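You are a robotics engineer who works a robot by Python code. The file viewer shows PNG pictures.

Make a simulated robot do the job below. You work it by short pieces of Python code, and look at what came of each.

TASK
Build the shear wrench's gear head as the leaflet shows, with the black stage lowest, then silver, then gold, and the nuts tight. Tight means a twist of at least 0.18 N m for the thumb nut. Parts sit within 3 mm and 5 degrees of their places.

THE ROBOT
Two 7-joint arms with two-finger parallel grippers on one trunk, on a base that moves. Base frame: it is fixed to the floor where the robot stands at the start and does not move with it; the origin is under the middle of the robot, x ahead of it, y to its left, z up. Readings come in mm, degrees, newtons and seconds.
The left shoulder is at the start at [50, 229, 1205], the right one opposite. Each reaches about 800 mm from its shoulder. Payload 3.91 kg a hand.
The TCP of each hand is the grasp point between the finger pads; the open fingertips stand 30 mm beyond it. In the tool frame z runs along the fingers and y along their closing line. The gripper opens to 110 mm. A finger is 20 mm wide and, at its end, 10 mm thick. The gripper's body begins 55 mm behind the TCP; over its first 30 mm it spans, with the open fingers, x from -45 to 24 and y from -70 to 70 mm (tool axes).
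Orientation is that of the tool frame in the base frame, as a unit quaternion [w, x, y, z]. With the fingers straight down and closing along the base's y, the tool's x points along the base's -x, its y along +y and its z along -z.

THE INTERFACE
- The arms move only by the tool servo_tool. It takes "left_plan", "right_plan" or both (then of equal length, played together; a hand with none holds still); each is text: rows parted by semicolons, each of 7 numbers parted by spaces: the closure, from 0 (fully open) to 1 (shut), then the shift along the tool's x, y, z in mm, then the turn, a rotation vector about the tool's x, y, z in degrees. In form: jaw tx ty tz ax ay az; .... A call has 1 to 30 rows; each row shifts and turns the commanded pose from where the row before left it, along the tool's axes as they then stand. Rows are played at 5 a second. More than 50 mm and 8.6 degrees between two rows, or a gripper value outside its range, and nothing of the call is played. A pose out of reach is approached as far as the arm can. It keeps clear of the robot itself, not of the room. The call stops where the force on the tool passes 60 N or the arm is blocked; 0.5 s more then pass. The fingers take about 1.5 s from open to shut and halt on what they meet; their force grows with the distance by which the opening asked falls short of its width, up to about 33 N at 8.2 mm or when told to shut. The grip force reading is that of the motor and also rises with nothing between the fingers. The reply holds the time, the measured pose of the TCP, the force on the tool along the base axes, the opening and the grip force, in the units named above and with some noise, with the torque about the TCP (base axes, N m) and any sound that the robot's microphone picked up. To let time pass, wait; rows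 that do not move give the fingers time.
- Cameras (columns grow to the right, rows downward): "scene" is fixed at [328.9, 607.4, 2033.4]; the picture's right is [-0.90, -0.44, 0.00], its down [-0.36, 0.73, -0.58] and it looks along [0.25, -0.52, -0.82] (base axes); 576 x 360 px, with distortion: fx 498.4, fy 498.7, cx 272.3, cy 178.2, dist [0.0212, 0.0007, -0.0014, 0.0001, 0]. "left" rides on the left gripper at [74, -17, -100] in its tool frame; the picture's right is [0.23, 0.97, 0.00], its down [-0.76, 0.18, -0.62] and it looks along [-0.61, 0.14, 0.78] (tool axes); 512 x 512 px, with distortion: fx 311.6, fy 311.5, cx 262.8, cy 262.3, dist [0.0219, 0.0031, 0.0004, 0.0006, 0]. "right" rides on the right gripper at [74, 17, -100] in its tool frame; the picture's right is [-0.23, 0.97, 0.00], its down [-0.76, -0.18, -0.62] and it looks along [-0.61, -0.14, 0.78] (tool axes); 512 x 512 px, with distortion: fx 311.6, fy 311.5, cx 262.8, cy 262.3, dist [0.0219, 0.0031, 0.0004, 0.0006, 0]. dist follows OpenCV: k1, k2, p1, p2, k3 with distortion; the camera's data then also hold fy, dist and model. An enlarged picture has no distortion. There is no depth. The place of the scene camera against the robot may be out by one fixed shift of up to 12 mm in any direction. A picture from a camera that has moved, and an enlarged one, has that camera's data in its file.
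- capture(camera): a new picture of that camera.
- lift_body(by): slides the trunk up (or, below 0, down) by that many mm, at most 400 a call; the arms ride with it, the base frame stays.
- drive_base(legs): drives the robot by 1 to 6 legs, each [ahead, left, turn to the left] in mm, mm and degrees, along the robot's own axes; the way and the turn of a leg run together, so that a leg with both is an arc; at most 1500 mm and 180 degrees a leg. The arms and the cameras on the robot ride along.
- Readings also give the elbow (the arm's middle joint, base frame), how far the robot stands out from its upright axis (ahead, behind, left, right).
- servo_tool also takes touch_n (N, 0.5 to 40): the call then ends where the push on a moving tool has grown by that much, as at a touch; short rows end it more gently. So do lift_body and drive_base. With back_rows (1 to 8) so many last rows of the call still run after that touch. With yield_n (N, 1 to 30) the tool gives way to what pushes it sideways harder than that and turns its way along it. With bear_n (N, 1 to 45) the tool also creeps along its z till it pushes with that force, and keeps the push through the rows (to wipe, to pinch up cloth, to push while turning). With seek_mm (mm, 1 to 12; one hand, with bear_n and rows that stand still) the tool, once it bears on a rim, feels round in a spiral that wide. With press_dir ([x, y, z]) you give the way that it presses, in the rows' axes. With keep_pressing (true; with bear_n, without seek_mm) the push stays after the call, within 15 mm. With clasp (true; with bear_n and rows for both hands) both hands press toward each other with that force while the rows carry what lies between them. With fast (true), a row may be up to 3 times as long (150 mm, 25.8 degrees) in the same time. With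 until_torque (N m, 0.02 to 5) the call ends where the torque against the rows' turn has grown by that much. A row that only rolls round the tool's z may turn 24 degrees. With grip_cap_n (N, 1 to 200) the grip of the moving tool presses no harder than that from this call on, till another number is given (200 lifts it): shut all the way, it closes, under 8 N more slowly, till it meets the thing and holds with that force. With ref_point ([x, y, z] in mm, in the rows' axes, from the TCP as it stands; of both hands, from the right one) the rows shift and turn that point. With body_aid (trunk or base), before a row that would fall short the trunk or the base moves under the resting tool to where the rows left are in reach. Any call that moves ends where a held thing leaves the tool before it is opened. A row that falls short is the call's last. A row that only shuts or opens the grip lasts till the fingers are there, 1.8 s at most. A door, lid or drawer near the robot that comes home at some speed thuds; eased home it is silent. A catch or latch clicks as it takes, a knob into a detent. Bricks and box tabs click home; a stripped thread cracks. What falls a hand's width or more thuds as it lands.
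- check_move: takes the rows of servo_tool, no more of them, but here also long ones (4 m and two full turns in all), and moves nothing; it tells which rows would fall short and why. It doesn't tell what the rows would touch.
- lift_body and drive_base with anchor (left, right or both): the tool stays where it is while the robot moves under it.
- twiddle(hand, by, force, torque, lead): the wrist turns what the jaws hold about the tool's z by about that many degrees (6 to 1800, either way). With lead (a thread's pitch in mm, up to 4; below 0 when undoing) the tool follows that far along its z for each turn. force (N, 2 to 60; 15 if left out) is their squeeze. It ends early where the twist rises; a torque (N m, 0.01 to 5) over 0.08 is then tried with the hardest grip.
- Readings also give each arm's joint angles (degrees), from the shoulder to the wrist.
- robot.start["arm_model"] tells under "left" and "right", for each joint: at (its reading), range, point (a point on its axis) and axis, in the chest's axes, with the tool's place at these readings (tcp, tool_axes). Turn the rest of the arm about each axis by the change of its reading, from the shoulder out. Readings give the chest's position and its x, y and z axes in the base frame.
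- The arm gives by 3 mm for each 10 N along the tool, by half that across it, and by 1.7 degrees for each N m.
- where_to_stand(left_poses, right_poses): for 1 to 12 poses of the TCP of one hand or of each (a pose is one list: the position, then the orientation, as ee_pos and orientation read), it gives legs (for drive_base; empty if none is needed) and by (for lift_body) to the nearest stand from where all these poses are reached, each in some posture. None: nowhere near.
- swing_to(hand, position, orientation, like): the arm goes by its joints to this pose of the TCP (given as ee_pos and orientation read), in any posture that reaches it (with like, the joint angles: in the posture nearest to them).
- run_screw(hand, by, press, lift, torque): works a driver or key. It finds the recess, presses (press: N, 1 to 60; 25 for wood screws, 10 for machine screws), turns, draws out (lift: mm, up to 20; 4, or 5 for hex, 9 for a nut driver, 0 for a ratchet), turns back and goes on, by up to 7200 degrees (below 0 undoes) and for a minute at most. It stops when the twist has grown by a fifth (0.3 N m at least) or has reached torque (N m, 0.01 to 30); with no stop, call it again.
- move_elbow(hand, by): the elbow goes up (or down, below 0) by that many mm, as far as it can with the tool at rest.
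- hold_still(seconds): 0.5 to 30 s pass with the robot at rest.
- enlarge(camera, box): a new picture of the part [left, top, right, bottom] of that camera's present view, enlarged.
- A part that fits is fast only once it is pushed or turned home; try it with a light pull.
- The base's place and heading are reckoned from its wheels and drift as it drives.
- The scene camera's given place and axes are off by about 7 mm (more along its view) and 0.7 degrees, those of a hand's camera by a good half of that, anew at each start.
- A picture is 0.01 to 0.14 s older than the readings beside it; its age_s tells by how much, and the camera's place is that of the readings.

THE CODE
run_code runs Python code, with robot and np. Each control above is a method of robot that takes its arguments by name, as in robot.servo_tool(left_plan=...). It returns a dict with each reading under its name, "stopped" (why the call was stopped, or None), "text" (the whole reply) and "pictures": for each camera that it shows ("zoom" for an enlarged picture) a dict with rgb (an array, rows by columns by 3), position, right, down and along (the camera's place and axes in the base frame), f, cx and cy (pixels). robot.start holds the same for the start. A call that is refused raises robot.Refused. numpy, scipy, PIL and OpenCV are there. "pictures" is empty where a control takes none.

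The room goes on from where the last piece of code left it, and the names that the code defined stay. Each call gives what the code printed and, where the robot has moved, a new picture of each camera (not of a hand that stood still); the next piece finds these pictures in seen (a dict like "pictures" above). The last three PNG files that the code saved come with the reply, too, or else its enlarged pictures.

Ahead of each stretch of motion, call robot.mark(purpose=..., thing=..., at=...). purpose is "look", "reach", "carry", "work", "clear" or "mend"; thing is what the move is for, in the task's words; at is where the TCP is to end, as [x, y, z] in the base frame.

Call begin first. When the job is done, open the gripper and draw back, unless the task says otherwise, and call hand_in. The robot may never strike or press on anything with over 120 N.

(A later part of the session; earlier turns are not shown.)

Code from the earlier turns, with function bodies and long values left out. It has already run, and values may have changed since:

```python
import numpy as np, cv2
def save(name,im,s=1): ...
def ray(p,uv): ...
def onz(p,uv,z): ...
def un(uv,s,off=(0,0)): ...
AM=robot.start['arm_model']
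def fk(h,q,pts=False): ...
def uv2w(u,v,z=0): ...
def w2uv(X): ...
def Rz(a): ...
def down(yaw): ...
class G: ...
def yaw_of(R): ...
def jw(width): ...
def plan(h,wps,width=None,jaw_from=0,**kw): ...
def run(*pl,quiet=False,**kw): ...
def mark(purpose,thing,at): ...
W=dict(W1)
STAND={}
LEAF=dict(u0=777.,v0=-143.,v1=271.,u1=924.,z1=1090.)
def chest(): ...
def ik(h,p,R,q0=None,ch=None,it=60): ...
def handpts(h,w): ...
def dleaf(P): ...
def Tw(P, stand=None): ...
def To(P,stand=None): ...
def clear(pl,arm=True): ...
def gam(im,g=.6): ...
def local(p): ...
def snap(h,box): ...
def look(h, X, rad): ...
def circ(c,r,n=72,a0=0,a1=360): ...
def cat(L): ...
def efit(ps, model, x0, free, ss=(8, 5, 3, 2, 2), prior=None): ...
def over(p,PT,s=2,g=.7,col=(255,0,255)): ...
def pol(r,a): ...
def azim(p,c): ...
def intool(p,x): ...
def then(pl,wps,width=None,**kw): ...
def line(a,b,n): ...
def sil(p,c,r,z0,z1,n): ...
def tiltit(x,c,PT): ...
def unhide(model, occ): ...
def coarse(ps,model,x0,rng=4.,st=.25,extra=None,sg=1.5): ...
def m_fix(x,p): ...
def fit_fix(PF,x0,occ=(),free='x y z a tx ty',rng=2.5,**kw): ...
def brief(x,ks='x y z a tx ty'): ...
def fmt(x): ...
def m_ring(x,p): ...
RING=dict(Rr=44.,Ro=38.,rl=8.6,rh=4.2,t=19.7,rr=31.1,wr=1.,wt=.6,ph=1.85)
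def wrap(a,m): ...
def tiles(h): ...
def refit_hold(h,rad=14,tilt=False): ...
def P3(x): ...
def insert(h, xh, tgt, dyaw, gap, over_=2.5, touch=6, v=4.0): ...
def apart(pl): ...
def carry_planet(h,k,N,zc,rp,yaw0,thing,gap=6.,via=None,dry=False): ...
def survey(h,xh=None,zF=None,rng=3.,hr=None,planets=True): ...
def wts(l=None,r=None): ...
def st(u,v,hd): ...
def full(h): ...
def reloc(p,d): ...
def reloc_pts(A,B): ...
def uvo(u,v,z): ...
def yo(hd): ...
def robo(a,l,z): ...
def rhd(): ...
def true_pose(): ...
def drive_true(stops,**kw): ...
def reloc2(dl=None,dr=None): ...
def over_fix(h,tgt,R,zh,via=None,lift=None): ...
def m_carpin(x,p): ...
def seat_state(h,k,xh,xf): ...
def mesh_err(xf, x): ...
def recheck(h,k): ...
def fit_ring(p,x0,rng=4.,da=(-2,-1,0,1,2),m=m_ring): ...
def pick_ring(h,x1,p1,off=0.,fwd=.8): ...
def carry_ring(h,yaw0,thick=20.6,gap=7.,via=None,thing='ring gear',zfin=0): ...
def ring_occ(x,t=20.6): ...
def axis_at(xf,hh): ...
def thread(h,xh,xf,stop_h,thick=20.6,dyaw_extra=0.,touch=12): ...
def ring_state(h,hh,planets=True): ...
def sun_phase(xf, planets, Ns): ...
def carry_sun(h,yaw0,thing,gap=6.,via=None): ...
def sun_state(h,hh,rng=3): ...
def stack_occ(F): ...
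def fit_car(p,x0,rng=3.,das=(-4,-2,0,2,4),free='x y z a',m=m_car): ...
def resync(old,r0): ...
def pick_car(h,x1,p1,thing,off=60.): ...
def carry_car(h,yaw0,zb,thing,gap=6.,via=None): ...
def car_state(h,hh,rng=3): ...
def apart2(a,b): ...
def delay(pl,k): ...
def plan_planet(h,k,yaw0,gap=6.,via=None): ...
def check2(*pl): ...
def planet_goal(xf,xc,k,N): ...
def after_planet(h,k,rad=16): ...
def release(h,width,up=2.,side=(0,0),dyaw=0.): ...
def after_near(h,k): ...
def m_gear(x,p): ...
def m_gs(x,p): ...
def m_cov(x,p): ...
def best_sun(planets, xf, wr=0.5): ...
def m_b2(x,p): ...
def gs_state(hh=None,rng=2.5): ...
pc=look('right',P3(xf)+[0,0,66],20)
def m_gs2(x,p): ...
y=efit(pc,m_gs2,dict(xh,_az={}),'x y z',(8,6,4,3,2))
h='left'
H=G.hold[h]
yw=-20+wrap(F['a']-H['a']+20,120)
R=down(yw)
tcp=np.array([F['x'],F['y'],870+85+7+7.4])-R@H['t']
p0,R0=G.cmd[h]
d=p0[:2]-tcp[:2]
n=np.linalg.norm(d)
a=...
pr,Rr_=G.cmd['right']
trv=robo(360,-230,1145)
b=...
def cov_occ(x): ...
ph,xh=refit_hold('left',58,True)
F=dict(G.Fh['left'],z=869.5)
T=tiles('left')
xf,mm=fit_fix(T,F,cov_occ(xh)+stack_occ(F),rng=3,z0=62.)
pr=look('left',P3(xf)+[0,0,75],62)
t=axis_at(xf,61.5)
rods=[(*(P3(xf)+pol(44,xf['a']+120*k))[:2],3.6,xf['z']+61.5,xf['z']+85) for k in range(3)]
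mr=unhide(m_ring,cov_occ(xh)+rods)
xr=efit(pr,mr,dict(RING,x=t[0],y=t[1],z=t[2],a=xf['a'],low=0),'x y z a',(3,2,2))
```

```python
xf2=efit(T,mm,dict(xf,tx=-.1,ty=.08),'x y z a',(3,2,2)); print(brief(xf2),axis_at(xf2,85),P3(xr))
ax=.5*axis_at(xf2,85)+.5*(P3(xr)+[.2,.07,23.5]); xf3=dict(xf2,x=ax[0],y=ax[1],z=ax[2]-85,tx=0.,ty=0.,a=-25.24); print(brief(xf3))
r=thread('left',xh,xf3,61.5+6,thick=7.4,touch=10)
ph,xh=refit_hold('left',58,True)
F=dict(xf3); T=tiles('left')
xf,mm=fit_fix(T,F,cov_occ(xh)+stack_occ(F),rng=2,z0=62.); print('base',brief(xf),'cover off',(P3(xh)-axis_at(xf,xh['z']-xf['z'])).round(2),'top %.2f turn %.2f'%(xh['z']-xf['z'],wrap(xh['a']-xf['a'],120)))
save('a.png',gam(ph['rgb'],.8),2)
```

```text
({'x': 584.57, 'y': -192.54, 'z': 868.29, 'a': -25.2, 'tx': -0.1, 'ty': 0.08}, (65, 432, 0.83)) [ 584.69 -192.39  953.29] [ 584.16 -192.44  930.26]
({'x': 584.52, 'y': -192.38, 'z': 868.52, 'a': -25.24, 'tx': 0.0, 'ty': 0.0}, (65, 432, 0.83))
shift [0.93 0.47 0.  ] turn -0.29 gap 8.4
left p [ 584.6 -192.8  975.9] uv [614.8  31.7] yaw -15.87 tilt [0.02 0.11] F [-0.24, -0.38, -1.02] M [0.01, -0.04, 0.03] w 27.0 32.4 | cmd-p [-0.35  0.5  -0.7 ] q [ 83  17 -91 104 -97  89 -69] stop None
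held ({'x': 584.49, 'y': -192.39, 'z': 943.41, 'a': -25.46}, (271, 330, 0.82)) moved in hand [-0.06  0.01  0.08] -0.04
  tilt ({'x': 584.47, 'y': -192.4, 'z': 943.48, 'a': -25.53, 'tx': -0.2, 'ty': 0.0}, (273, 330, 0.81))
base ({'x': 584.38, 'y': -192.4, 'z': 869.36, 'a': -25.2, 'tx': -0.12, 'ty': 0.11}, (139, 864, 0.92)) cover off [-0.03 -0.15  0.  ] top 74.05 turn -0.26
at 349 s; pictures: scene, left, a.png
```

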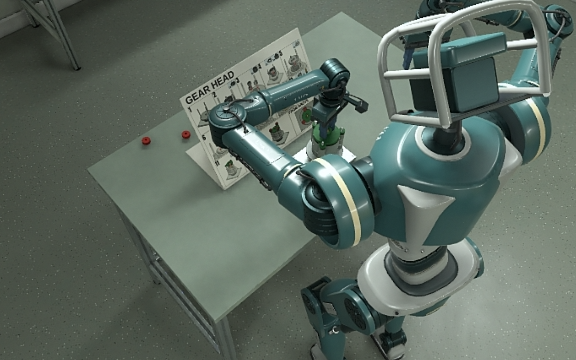

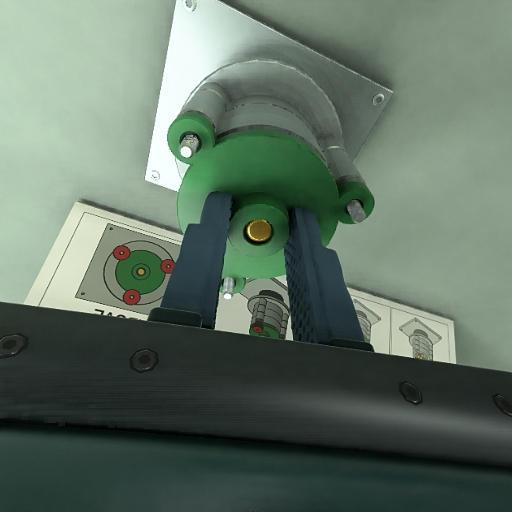

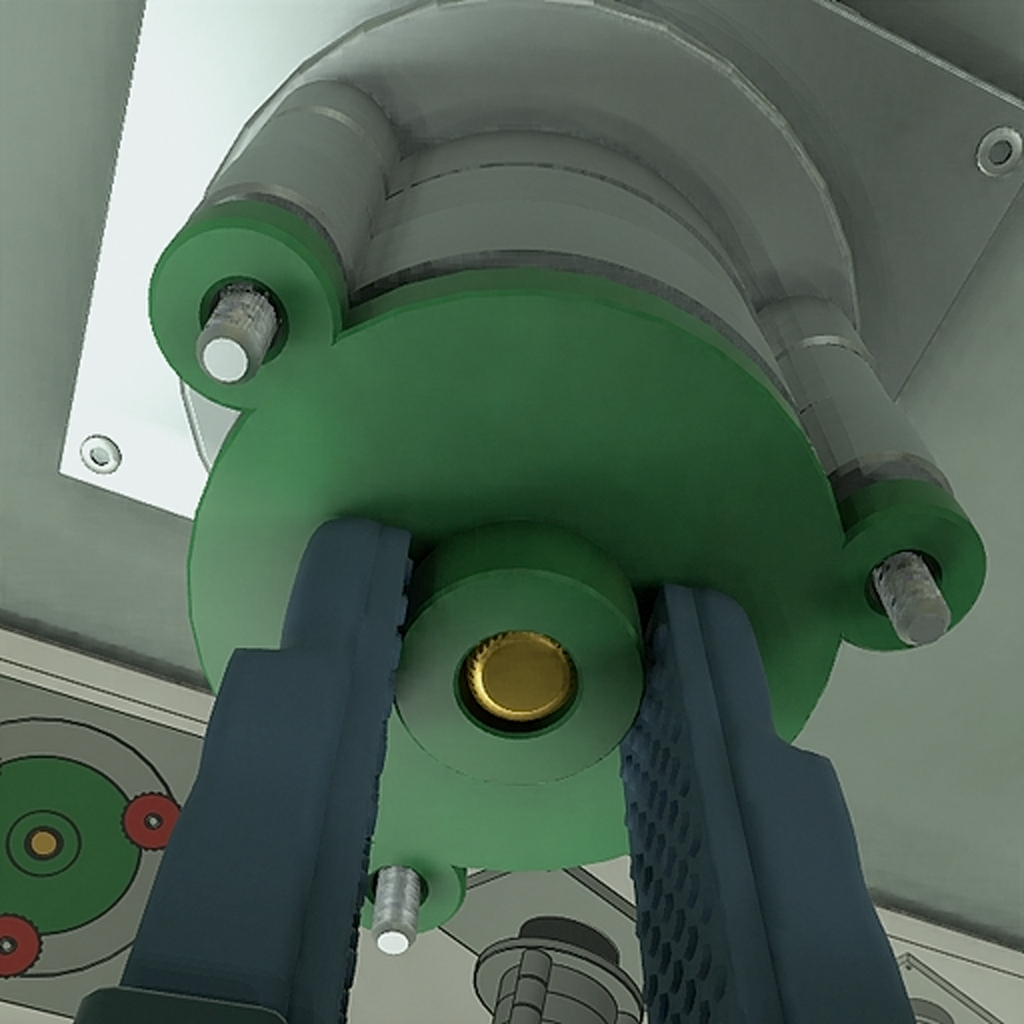

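```python
tgt=P3(xh)+[0,.1,0]; tgt[2]=xf['z']+68.7
insert('left',xh,tgt,0.2,3,touch=12,over_=3.5,v=2.5)
ph,xh=refit_hold('left',58,True)
F=dict(xf,z=xh['z']-68.7); T=tiles('left')
xf,mm=fit_fix(T,F,cov_occ(xh)+stack_occ(F),rng=2,z0=62.); print('base',brief(xf),'cover off',(P3(xh)-axis_at(xf,xh['z']-xf['z'])).round(2),'top %.2f turn %.2f'%(xh['z']-xf['z'],wrap(xh['a']-xf['a'],120)))
save('a.png',gam(ph['rgb'],.8),2)
tips=[look('left',P3(xf)+pol(44,xf['a']+120*k)+[0,0,78],12) for k in range(3)]
save('b.png',np.hstack([gam(p['rgb'],.9) for p in tips]))
```

```text
shift [-0.    0.1  -5.35] turn 0.20
left p [ 584.9 -192.8  970.9] uv [615.   31.8] yaw -15.51 tilt [-0.11  0.02] F [0.72, 0.82, 6.97] M [0.08, 0.04, -0.12] w 27.0 33.1 | cmd-p [-0.65  0.6  -4.55] q [ 83  17 -91 104 -98  88 -69] stop None
held ({'x': 584.52, 'y': -192.36, 'z': 934.56, 'a': -25.14}, (274, 330, 0.77)) moved in hand [-0.05  0.02  0.08] -0.05
  tilt ({'x': 584.52, 'y': -192.36, 'z': 934.59, 'a': -25.21, 'tx': -0.26, 'ty': -0.02}, (271, 330, 0.79))
base ({'x': 584.6, 'y': -192.29, 'z': 865.85, 'a': -25.15, 'tx': -0.19, 'ty': 0.02}, (135, 864, 0.92)) cover off [-0.1 -0.3  0. ] top 68.72 turn 0.01
at 351 s; pictures: scene, left, a.png, b.png
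```

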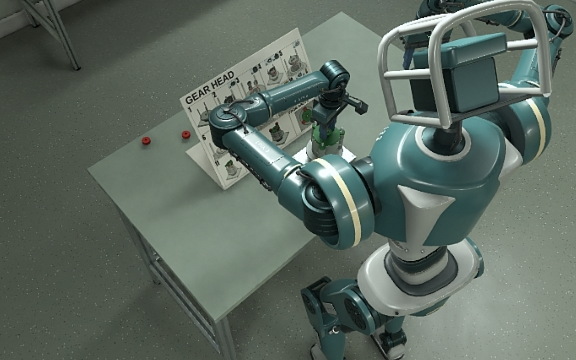

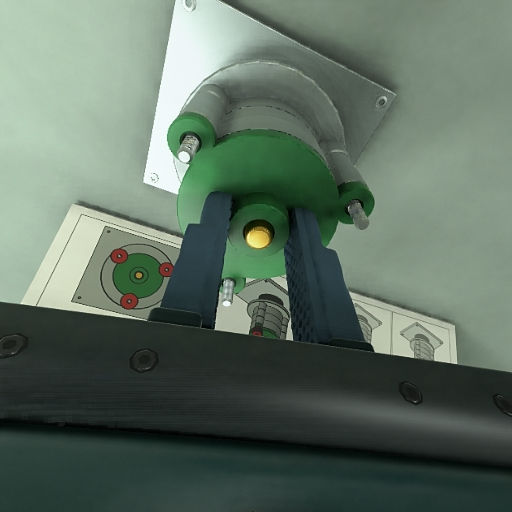

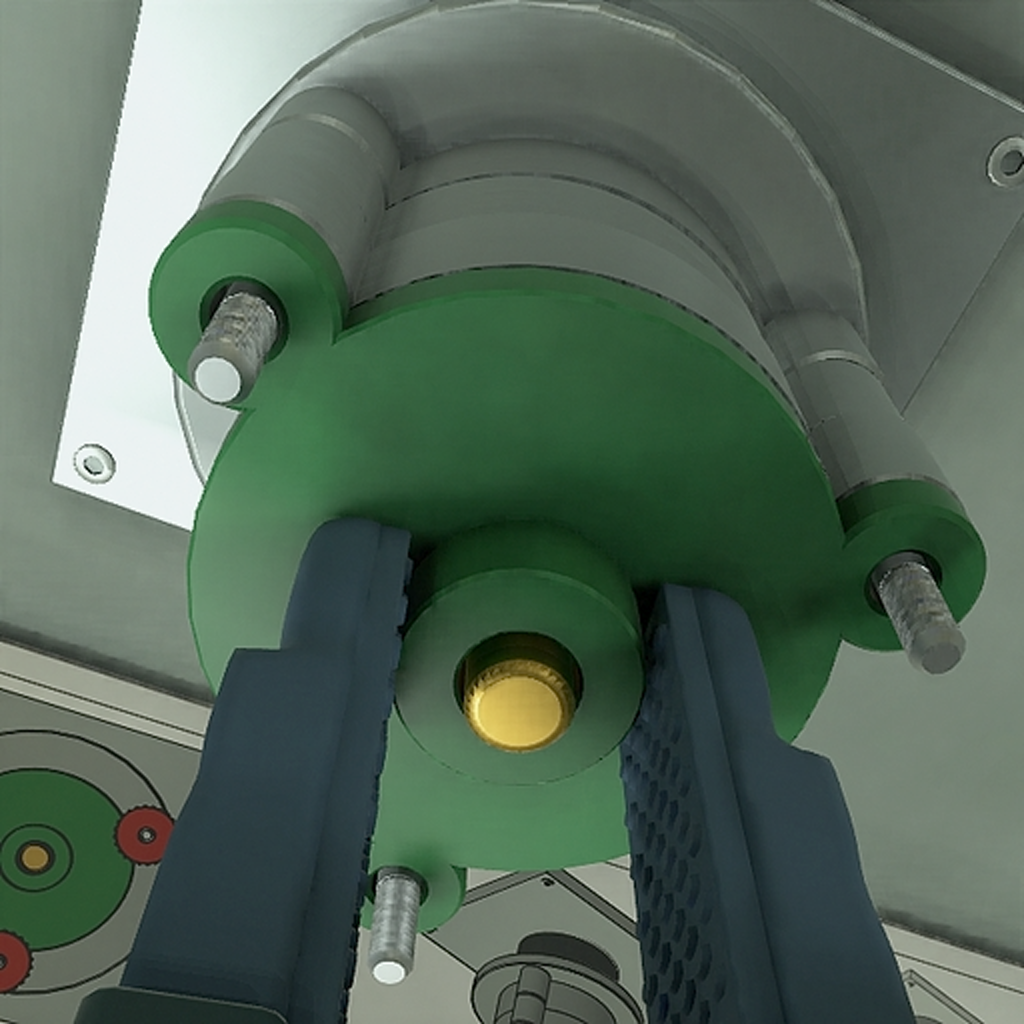

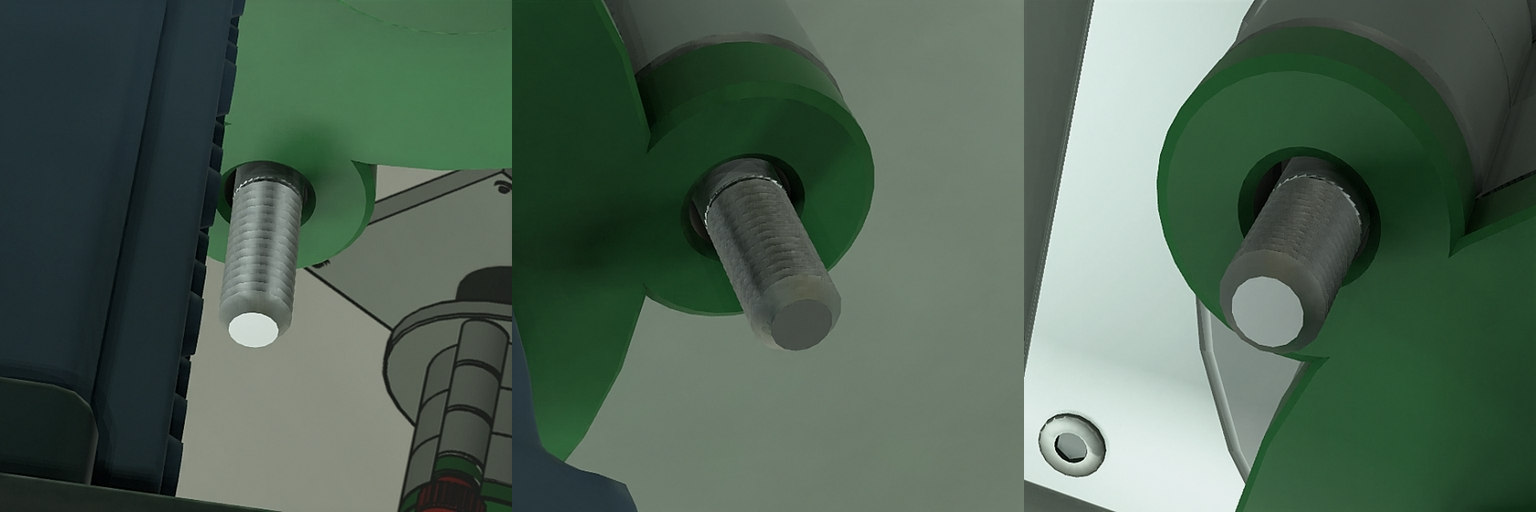

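```python
G.Fh['left']=dict(xf,z=869.3); G.stage.update(z0=70.,occ=[(38,0,69.5),(14,69.5,82),(6,82,85)])
print(G.r['stands out'],[k for k in G.r.keys()])
print(chest())
z=robot.enlarge(camera='scene',box=[130,100,250,190])['pictures']['zoom']; save('b.png',gam(z['rgb'],.8),2)
```

```text
[436.0, 295.0, 353.0, 548.0] ['stopped', 'text', 'clock', 'left_ee_pos', 'left_orientation', 'left_contact_force', 'left_mean force', 'left_moment', 'left_gripper_width', 'left_finger_force', 'left_joint angles', 'left_elbow', 'right_ee_pos', 'right_orientation', 'right_contact_force', 'right_mean force', 'right_moment', 'right_gripper_width', 'right_finger_force', 'right_joint angles', 'right_elbow', "left joints allow a turn about the tool's z of", 'trunk travel left (down, up)', 'robot x, y, heading', 'stands out', 'chest position', 'chest axes', 'pictures']
(array([ 285.6,   54.9, 1209.3]), array([[ 0.76,  0.65,  0.  ],
       [-0.65,  0.76, -0.  ],
       [-0.  ,  0.  ,  1.  ]]))
at 351 s; pictures: b.png
```

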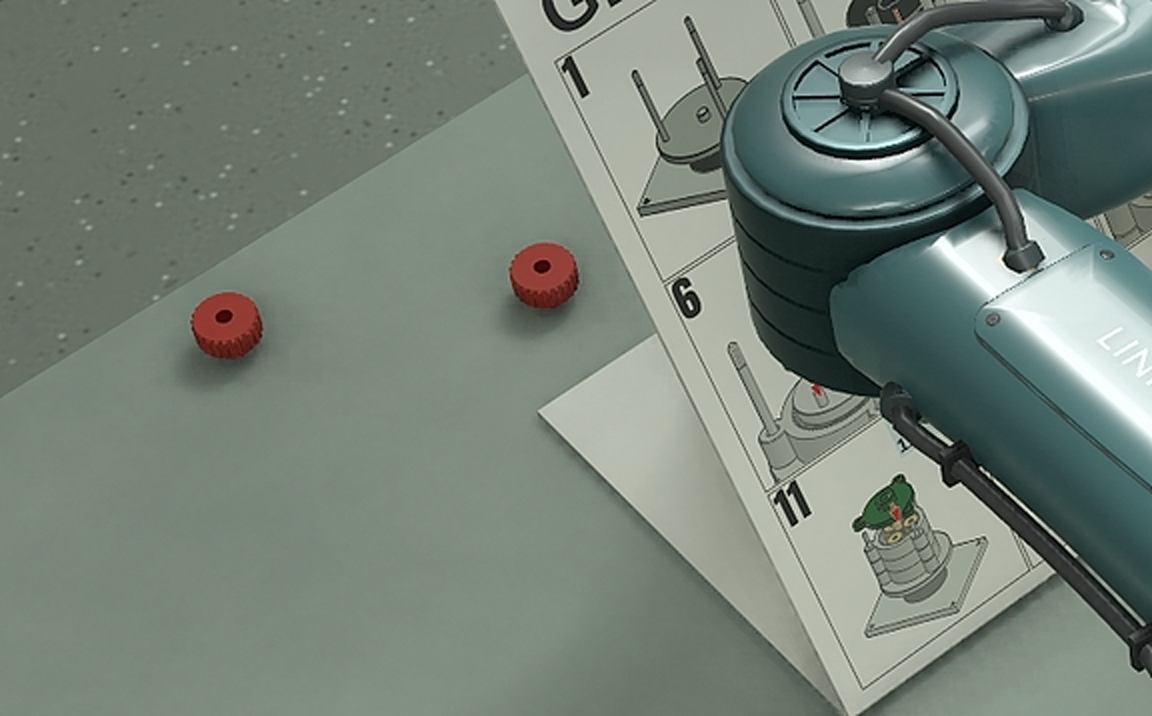

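```python
print(G.r['trunk travel left (down, up)'],G.r["left joints allow a turn about the tool's z of"],AM['left']['range'],AM['right']['range'],LEAF)
x_,y_,hd_=G.r['robot x, y, heading']; c_,Rc_=chest(); coff=Rc_.T@(c_-[x_,y_,0]); print(coff)
def hyp(u,v,hd,dz):
    x,y,h=st(u,v,hd); return (np.array([x,y,0])+Rz(h)@coff+[0,0,dz],Rz(h))
Q0={'left':np.array([70,30,-90,70,-90,80,-60.]),'right':np.array([70,30,-90,70,-90,80,-100.])}
def test(h,X,yawuv,ch):
    R=down(yawuv-21.2); q,e=ik(h,X,R,Q0[h],ch,100); c,Rc=ch; J=fk(h,q,True)[2]@Rc.T+c; t=np.linspace(0,1,12)[:,None]
    A=np.vstack([J[1]+t*(J[3]-J[1]),J[3]+t*(J[5]-J[3])]); return e,q,dleaf(A).min()-55,dleaf(handpts(h,44)@R.T+X).min(),np.linalg.norm(J[5]-J[1])
q=np.zeros(7)
for h in AM:
    if h in('left','right'):
        J=fk(h,np.array(G.r[h+'_joint angles']),True); print(h,[round(float(np.linalg.norm(J[2][i]-J[2][j]))) for i,j in((1,3),(3,5))],round(float(np.linalg.norm(J[0]-J[2][5]))))
N1=np.r_[W['nut1'][:2],853.]; N2=np.r_[W['nut2'][:2],853.]
for (u,v) in ((1000,885),(1050,885),(1100,885),(1150,885),(1200,880),(1250,850),(1300,820),(1350,770),(1400,700)):
    for hd in range(-70,-160,-10):
        ch=hyp(u,v,hd,-80)
        for nm,(XL,XR) in (('L2R1',(N2,N1)),('L1R2',(N1,N2))):
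            a_=test('left',XL,hd-10,ch); b_=test('right',XR,hd+10,ch)
            if a_[0]<1 and b_[0]<1 and min(a_[2],b_[2])>10: print((u,v,hd),nm,'wrist dist %.0f %.0f elbow %.0f %.0f arm-leaf %.0f %.0f hand-leaf %.0f %.0f'%(a_[4],b_[4],a_[1][3],b_[1][3],a_[2],b_[2],a_[3],b_[3]))
```

```text
[-426.0, 77.0] [100.0, -250.0] [[-66.0, 170.0], [-23.0, 147.0], [-147.0, 147.0], [2.0, 144.0], [-164.0, 164.0], [-115.0, 115.0], [-172.0, 172.0]] [[-66.0, 170.0], [-23.0, 147.0], [-147.0, 147.0], [2.0, 144.0], [-164.0, 164.0], [-115.0, 115.0], [-172.0, 172.0]] {'u0': 778.0, 'v0': -142.0, 'v1': 275.0, 'u1': 925.0, 'z1': 1086.0}
[  -0.73    1.48 1209.3 ]
left [311, 301] 190
right [311, 301] 190
(1000, 885, -80) L1R2 wrist dist 561 609 elbow 54 18 arm-leaf 117 15 hand-leaf 103 27
(1250, 850, -100) L1R2 wrist dist 578 608 elbow 45 20 arm-leaf 117 37 hand-leaf 93 39
(1300, 820, -100) L1R2 wrist dist 593 581 elbow 35 44 arm-leaf 118 31 hand-leaf 93 39
(1300, 820, -130) L2R1 wrist dist 591 590 elbow 37 38 arm-leaf 43 117 hand-leaf 16 94
(1350, 770, -110) L1R2 wrist dist 567 579 elbow 51 45 arm-leaf 117 35 hand-leaf 94 30
(1350, 770, -130) L2R1 wrist dist 598 545 elbow 31 62 arm-leaf 44 117 hand-leaf 16 94
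(1350, 770, -140) L2R1 wrist dist 558 581 elbow 56 44 arm-leaf 43 117 hand-leaf 17 98
(1400, 700, -110) L1R2 wrist dist 577 524 elbow 46 70 arm-leaf 118 30 hand-leaf 94 30
(1400, 700, -120) L1R2 wrist dist 543 564 elbow 62 53 arm-leaf 117 37 hand-leaf 98 24
(1400, 700, -130) L2R1 wrist dist 604 486 elbow 25 82 arm-leaf 43 117 hand-leaf 16 94
(1400, 700, -130) L1R2 wrist dist 506 603 elbow 76 26 arm-leaf 117 43 hand-leaf 106 19
(1400, 700, -140) L2R1 wrist dist 564 524 elbow 53 70 arm-leaf 43 117 hand-leaf 17 98
(1400, 700, -150) L2R1 wrist dist 524 560 elbow 70 55 arm-leaf 43 117 hand-leaf 21 106
at 351 s; pictures: none, as the robot has not moved
```

```python
ch=hyp(1352,735,-141,0)
for yl in (-90,-110,-130,-180): e,q,da,dh,wd=test('left',N2,yl,ch); print('left',yl,round(e,1),q.round(),round(da),round(dh),round(wd))
for yr in (-110,-130,-150): e,q,da,dh,wd=test('right',N1,yr,ch); print('right',yr,round(e,1),q.round(),round(da),round(dh),round(wd))
trv=robo(370,250,1145); mark('clear','cover',trv)
release('left',42,up=3.5)
pl_,Rl_=G.cmd['left']
a=then(plan('left',[(pl_+[0,0,36],Rl_)],v=20,ease=False),[(np.r_[pl_[:2]+(trv-pl_)[:2]*.3,1065],Rl_),(trv,down(rhd()+15))],width=44,blend=30)
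clear(a); apart(a); ok=check2(a)
if ok: run(a)
z=robot.enlarge(camera='scene',box=[295,110,355,170])['pictures']['zoom']; save('b.png',gam(z['rgb'],.8),2)
```

```text
left -90 0.0 [ 74.  22. -92.  57. -99.  75. -92.] 43 39 555
left -110 0.0 [  74.   22.  -93.   57.  -98.   75. -112.] 43 24 555
left -130 0.0 [  74.   22.  -93.   57.  -98.   74. -132.] 43 16 555
left -180 105.9 [  87.   26. -118.   63.  -84.   64. -172.] 73 34 541
right -110 0.2 [  72.  -14.  -98.   51. -102.   77. -144.] 117 93 569
right -130 0.0 [  72.  -14.  -97.   50. -102.   77. -124.] 117 98 569
right -150 0.0 [  72.  -14.  -97.   50. -103.   77. -104.] 117 111 569
left clear: hand-leaflet 150 arm-leaflet 180 hand-base 2 ik err 0.0 q [  97.   60.  -73.  119.  -75.  108. -103.]
hands apart 99
11 rows: every row is in reach
left p [ 729.2    4.7 1145. ] uv [678.2 268.1] yaw -25.18 tilt [0.02 0.11] F [0.2, 0.3, 0.5] M [0.0, 0.03, 0.0] w 43.9 0.0 | cmd-p [-0.12 -0.05  0.  ] q [  98   60  -73  118  -75  109 -103] stop None
at 354 s; pictures: scene, left, b.png
```

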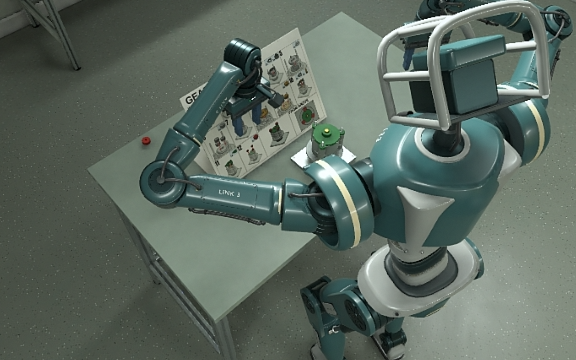

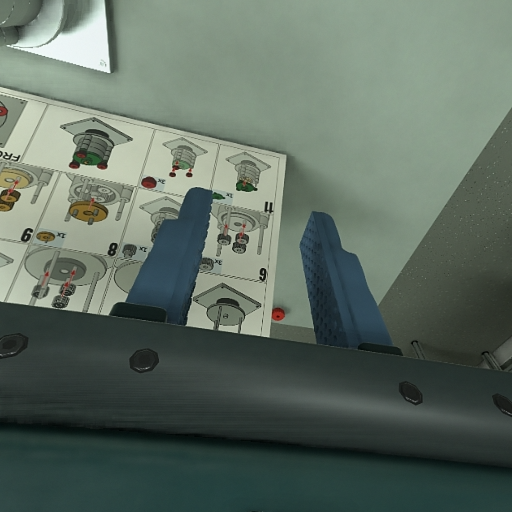

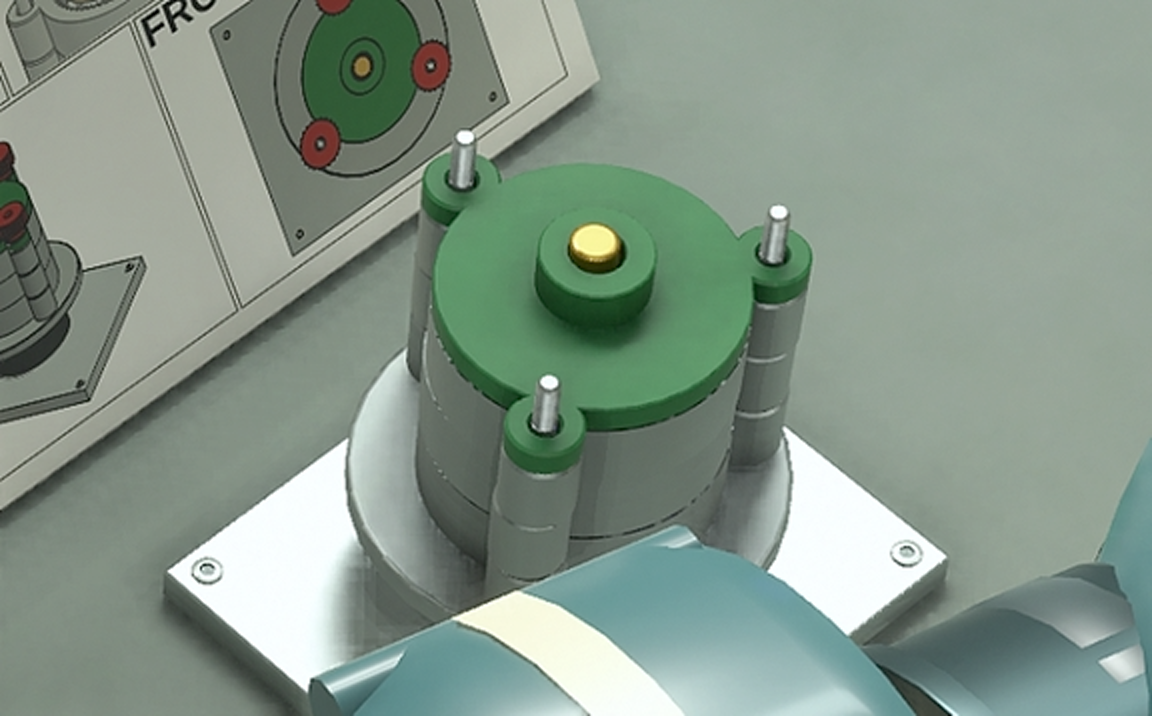

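```python
z=robot.enlarge(camera='left',box=[40,105,220,205])['pictures']['zoom']; save('a.png',gam(z['rgb'],.9)[::-1,::-1].copy(),2)
mark('reach','thumb nut',To(N2))
r=drive_true([st(165,480,0),st(560,885,-90),st(1045,885,-90),st(1365,715,-136)])
```

```text
[[-178.1, 376.4, 15.37], [-7.9, 628.3, -90.0], [0.0, 485.0, 0.0], [32.3, 370.9, -46.0]]
odometry [1526.6, 171.1, -162.6] guess [ 48.35 -82.02   5.4 ] took 17.2 None [418.0, 295.0, 554.0, 548.0]
at 371 s; pictures: scene, right, left, a.png
```

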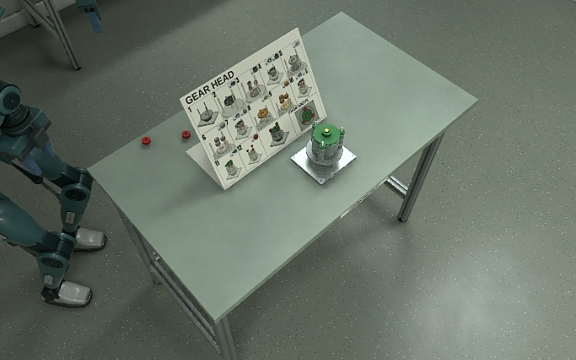

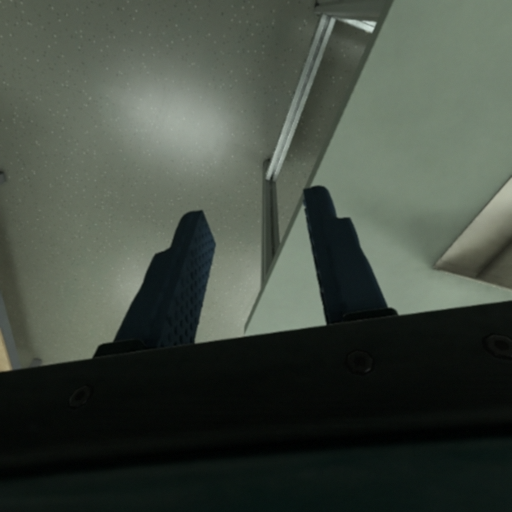

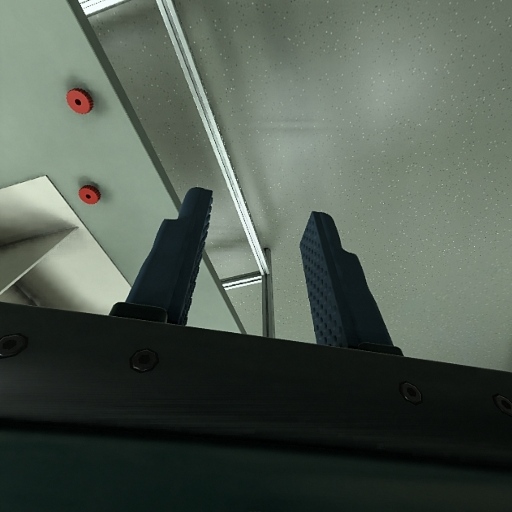

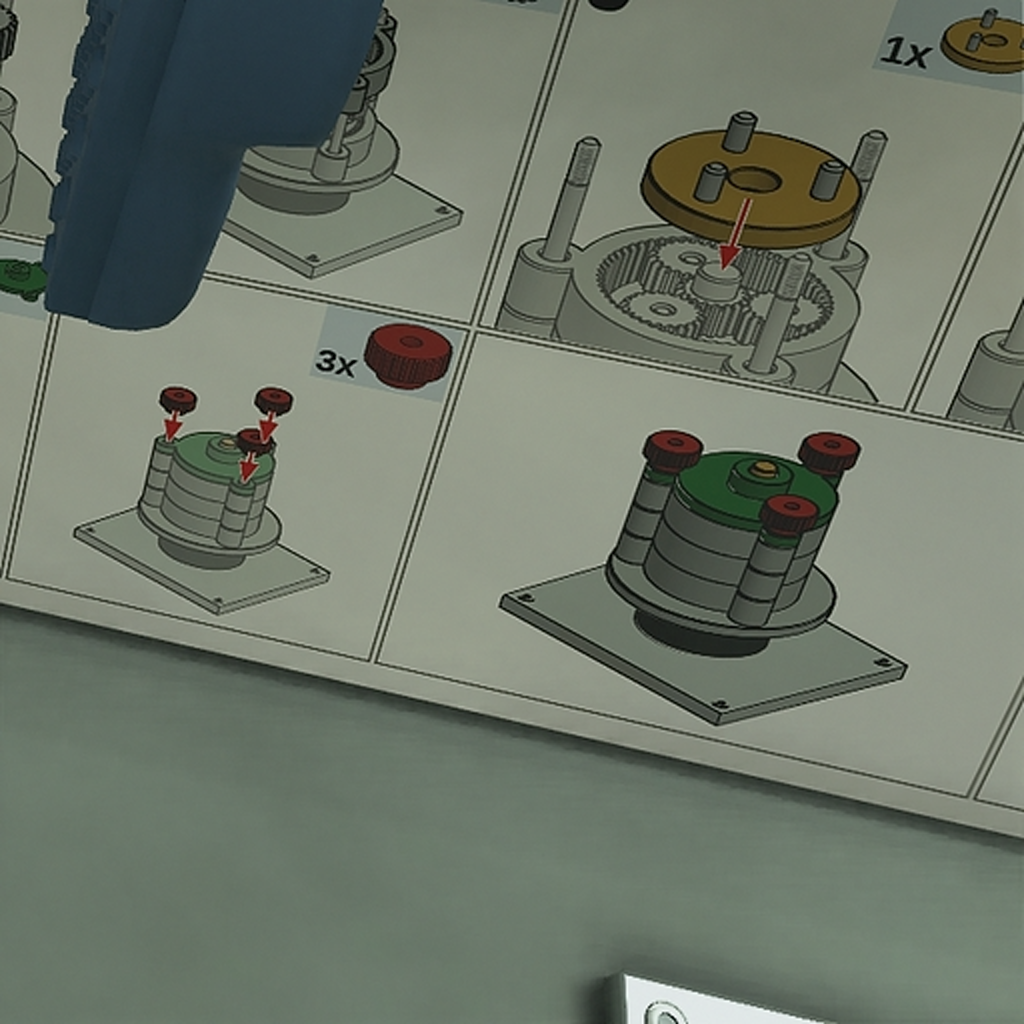

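```python
reloc2({'nut1':(78.3,102.3),'nut2':(88,195.3)})
pL=full('left'); pR=full('right')
for nm,p,uv in (('foot corner',pL,(47,176)),('brace foot',pL,(78,227)),('foot edge',pL,(131,286)),('foot left',pL,(0,188)),('R corner',pR,(435,267)),('R brace',pR,(478,278)),('R table corner',pR,(245,332))):
    print(nm,w2uv(Tw(onz(p,uv,822.5))).round())
z=snap('left',[0,150,160,310]); save('a.png',gam(z['rgb'],.7),2)
z=snap('scene',[130,85,250,195]); save('b.png',gam(z['rgb'],.8),2)
for h in G.cmd: print(h,w2uv(Tw(G.cmd[h][0])),yaw_of(G.cmd[h][1])+21.2+STAND[G.stand][2])
```

```text
stand [ 65.78 -85.55   6.77] res [[-0.8, -0.6], [0.8, 0.6]]
robot truly at [1363.57  732.75] -134.63064687602156
foot corner [967. 276.]
brace foot [955. 193.]
foot edge [967.  59.]
foot left [893. 278.]
R corner [779. 275.]
R brace [780. 189.]
R table corner [513. 537.]
left [1279.32  293.76] -119.03810235256539
right [943.03 635.56] -149.51027558868736
at 371 s; pictures: a.png, b.png
```

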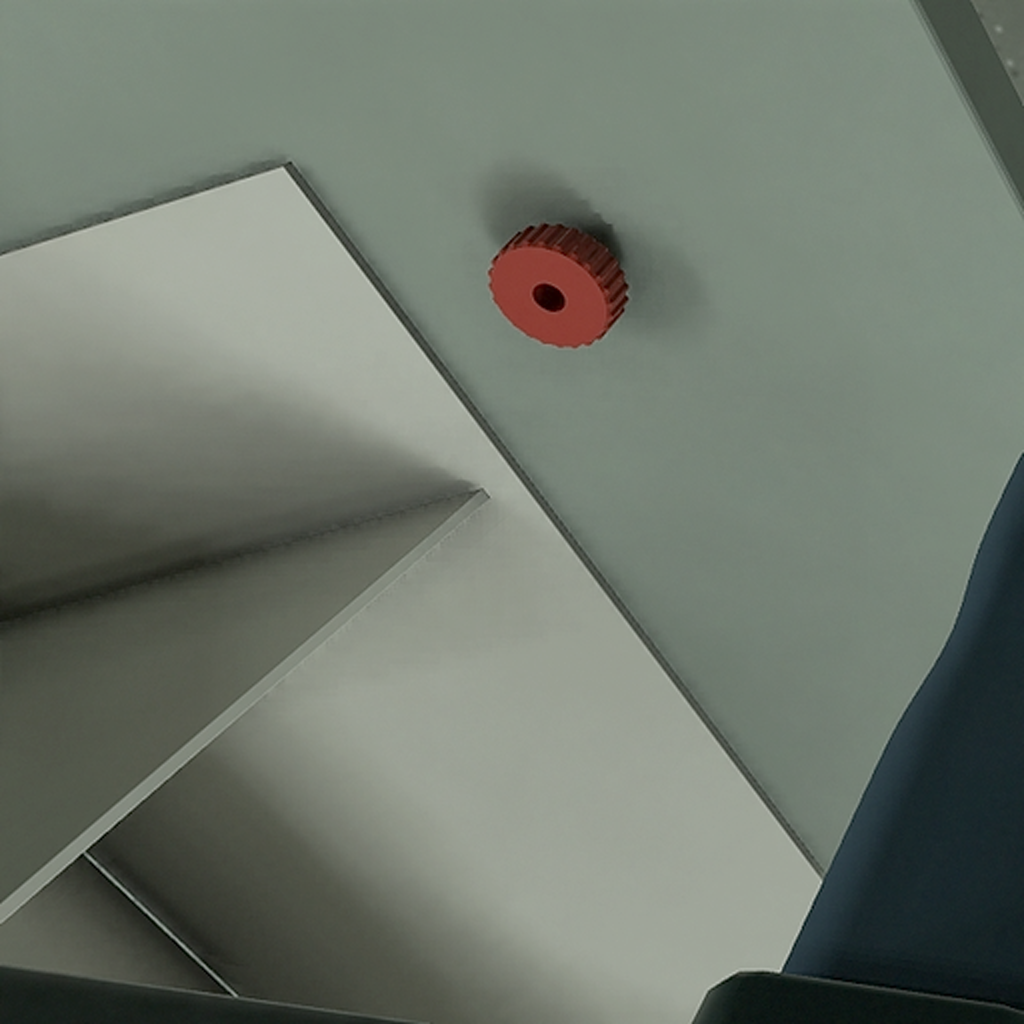

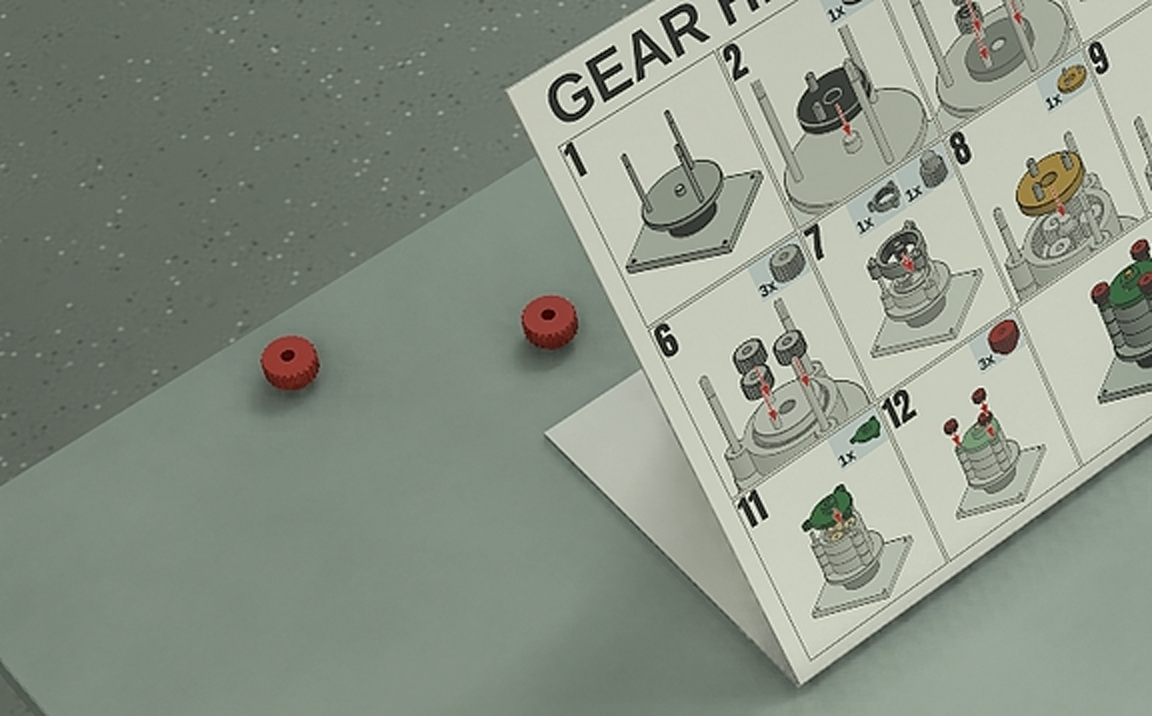

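```python
z=local(snap('left',[0,150,160,310]))
def onv(p,uv,v):
    o,d=ray(p,uv); f=lambda t:w2uv(Tw(o+d*t))[1]-v; t=-f(0)/(f(1)-f(0)); X=o+d*t; return np.r_[w2uv(Tw(X))[0],X[2]]
B=[onv(z,un(u,2),192.) for u in ((486,494),(250,700),(2,915))]; print(B)
sl=(B[2][0]-B[0][0])/(B[2][1]-B[0][1]); print('slope',sl)
zz=np.linspace(822,1050,60); BR=np.array([uv2w(B[0][0]+sl*(q-B[0][1])-k,192.,q) for q in zz for k in (0,10,20,40)])
from scipy.spatial import cKDTree
tb=cKDTree(BR)
def dbrace(h,p,R,w=44): return tb.query(Tw(handpts(h,w)@R.T+p))[0].min()
g2=np.r_[To(W['nut2'])[:2],856.]; g1=np.r_[To(W['nut1'])[:2],856.]
for yl in (-60,-70,-80,-90,-100,-110,-120):
    R=down(yo(yl)); q,e=ik('left',g2,R); print(yl,round(e,1),q.round(),'brace %.0f leaf %.0f'%(dbrace('left',g2,R),dleaf(Tw(handpts('left',44)@R.T+g2)).min()))
```

```text
[array([953.91, 820.82]), array([933.28, 895.32]), array([915.63, 957.03])]
slope -0.28101132177201266
-60 0.0 [  73.    8.  -88.   43. -101.   77.  -70.] brace 26 leaf 23
-70 0.0 [  73.    8.  -88.   43. -101.   77.  -80.] brace 25 leaf 27
-80 0.2 [  73.    8.  -88.   43. -101.   77.  -90.] brace 21 leaf 32
-90 0.1 [  73.    8.  -88.   43. -101.   77. -100.] brace 15 leaf 39
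-100 0.1 [  73.    8.  -88.   43. -101.   77. -110.] brace 17 leaf 30
-110 0.1 [  73.    8.  -88.   43. -101.   77. -120.] brace 28 leaf 23
-120 0.0 [  73.    8.  -88.   43. -101.   77. -130.] brace 33 leaf 19
at 371 s; pictures: 896_zoom.png
```

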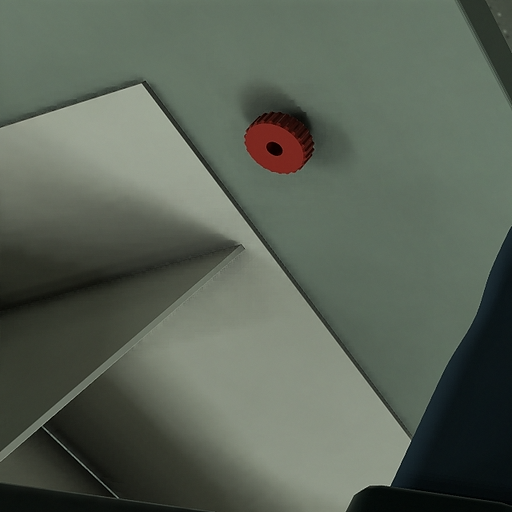

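```python
R=down(yo(-112)); hv=np.r_[g2[:2],893.]
a=plan('left',[(uvo(1085,250,975),R),(uvo(1025,241,905),R),(hv,R)],width=42,blend=30,v=34)
clear(a); print('brace',min(dbrace('left',p,R_) for p,R_ in a['poses'])); apart(a); ok=check2(a)
mark('reach','thumb nut',g2)
if ok:
    run(a); pn=look('left',np.r_[g2[:2],834.],24); save('a.png',gam(pn['rgb'],.8),2)
```

```text
left clear: hand-leaflet 22 arm-leaflet 34 hand-base 300 ik err 0.1 q [  76.   11.  -88.   48. -100.   81. -119.]
brace 34.23703876464516
hands apart 246
12 rows: every row is in reach
left p [ 986.9 -100.5  893.2] uv [956.5 263.2] yaw -140.01 tilt [ 0.04 -0.11] F [0.0, -0.1, 0.0] M [-0.02, -0.03, -0.04] w 41.9 0.2 | cmd-p [-1.01 -0.17 -0.2 ] q [  76   10  -87   48 -100   81 -120] stop None
at 374 s; pictures: scene, left, a.png
```

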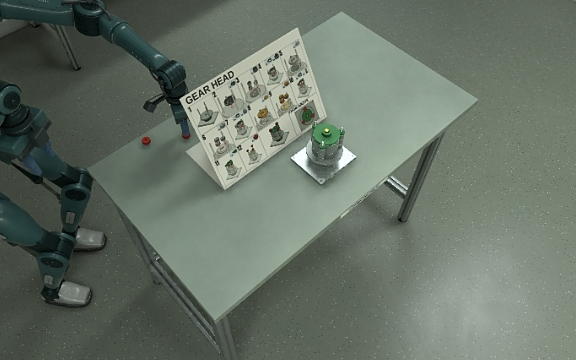

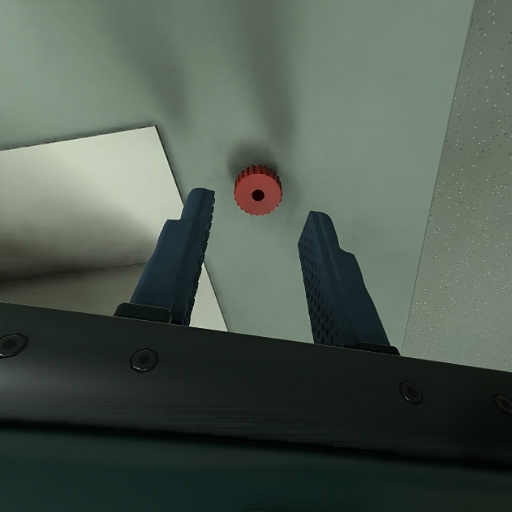

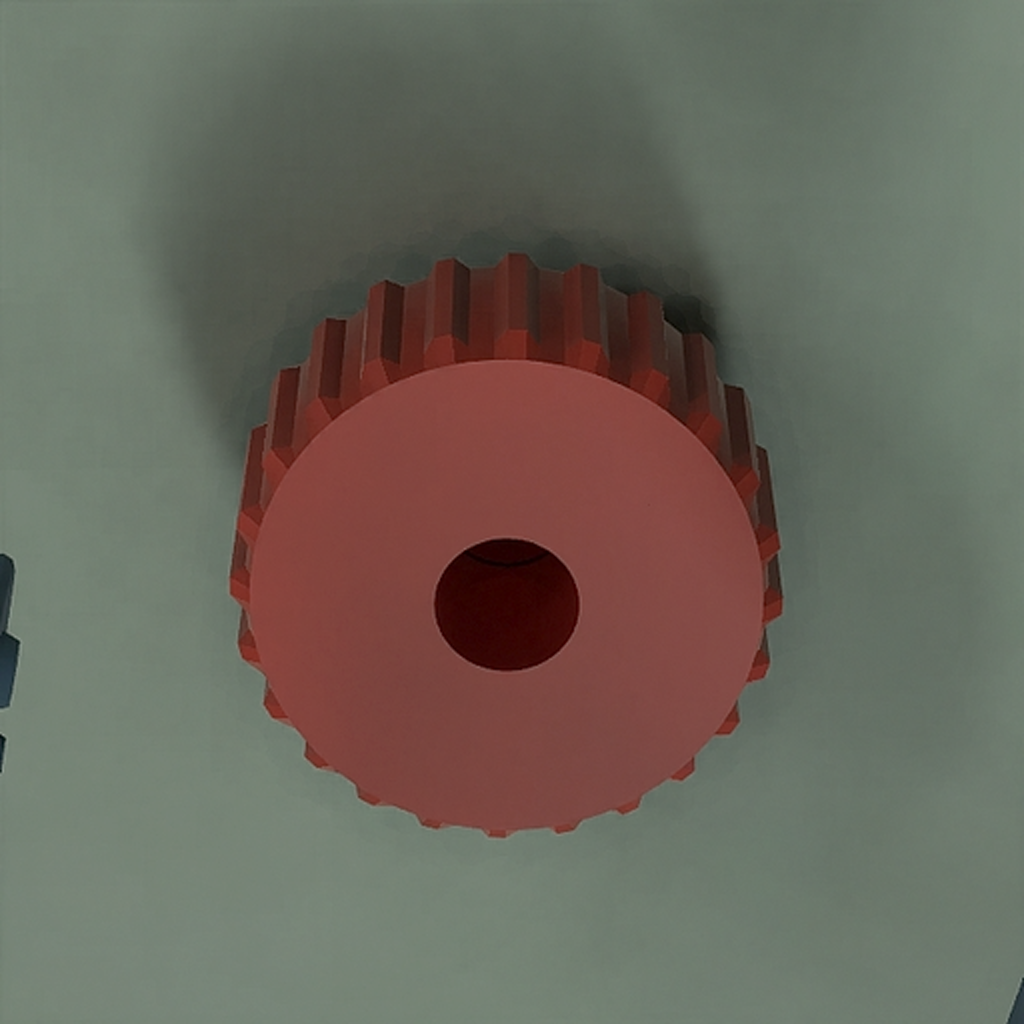

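```python
def m_nut(x,p):
    c=P3(x); A=x.setdefault('_az',{}); az=A.setdefault(id(p),azim(p,c)); L=[circ(c,x['R0'],48),circ(c,x['rh'],32)]
    if x.get('ribs',1):
        near=A.setdefault(('n',id(p),x.get('_k',0)),[wrap(x['a']+15*k-az,360) for k in range(24)])
        for k in range(24):
            R=Rz(x['a']+15*k); f=lambda r,t,z=0:c+R@np.array([r,t,z])
            if abs(near[k])<50:
                for s_ in (1,-1): L.append(line(f(x['R1'],s_*x['wa'],-2.5),f(x['R1'],s_*x['wa'],-x['t']+1.5),4))
                L.append(circ(c-[0,0,x['t']],x['R1'],1,x['a']+15*k,360))
            if abs(near[k])>75: L.append(circ(c-[0,0,x['ch']],x['R1'],1,x['a']+15*k,360))
    return tiltit(x,c,cat(L))
NUT=dict(R0=12.,rh=3.4,R1=13.,wa=.4,t=11.,ch=.8)
c=onz(pn,un((507,604),2),837.8); x0=dict(NUT,x=c[0],y=c[1],z=837.8,a=0.,ribs=0)
x0=efit(pn,m_nut,x0,'x y R0 rh',(12,8,5,3,2)); print(fmt(x0))
x0['R1']=x0['R0']+1
xn=coarse(pn,m_nut,dict(x0,ribs=1,_az={}),0,.1,[dict(a=k*.75,_k=k) for k in range(20)]); xn=efit(pn,m_nut,xn,'a R1 t ch',(8,5,3)); xn=efit(pn,m_nut,xn,'x y a R0 rh R1 wa t ch',(3,2,2)); print(fmt(xn))
save('a.png',over(pn,m_nut(xn,pn),1.6))
g=P3(xn)+[0,0,18.]; R=G.cmd['left'][1]; print(g-G.cmd['left'][0])
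run(plan('left',[(g+[0,0,22],R),(g,R)],width=40,v=16,blend=8))
pn2=look('left',P3(xn)-[0,0,4],24); xn2=efit(pn2,m_nut,coarse(pn2,m_nut,dict(xn,_az={}),2,.15),'x y z a',(6,4,3,2,2)); print(brief(xn2),intool(pn2,xn2))
save('b.png',over(pn2,m_nut(xn2,pn2),1.6))
```

```text
{'R0': 11.93, 'rh': 3.36, 'R1': 13.0, 'wa': 0.4, 't': 11.0, 'ch': 0.8, 'x': 985.35, 'y': -100.69, 'z': 837.8, 'a': 0.0, 'ribs': 0, '_q': (78, 80, 0.99)}
{'R0': 11.93, 'rh': 3.36, 'R1': 12.92, 'wa': 0.42, 't': 9.96, 'ch': 1.0, 'x': 985.34, 'y': -100.68, 'z': 837.8, 'a': 5.44, 'ribs': 1, '_q': (155, 157, 0.99), '_k': 7}
[ -0.55  -0.02 -37.2 ]
left p [ 986.4 -100.6  855.3] uv [956.  262.9] yaw -140.01 tilt [0. 0.] F [-0.9, -0.2, -0.3] M [-0.01, -0.02, 0.01] w 40.0 0.0 | cmd-p [-1.06 -0.08  0.5 ] q [  73    8  -88   42 -101   77 -122] stop None
({'x': 985.48, 'y': -100.63, 'z': 838.32, 'a': 5.4}, (157, 157, 0.95)) [ 0.13  0.05 17.48]
at 375 s; pictures: scene, left, a.png, b.png
```

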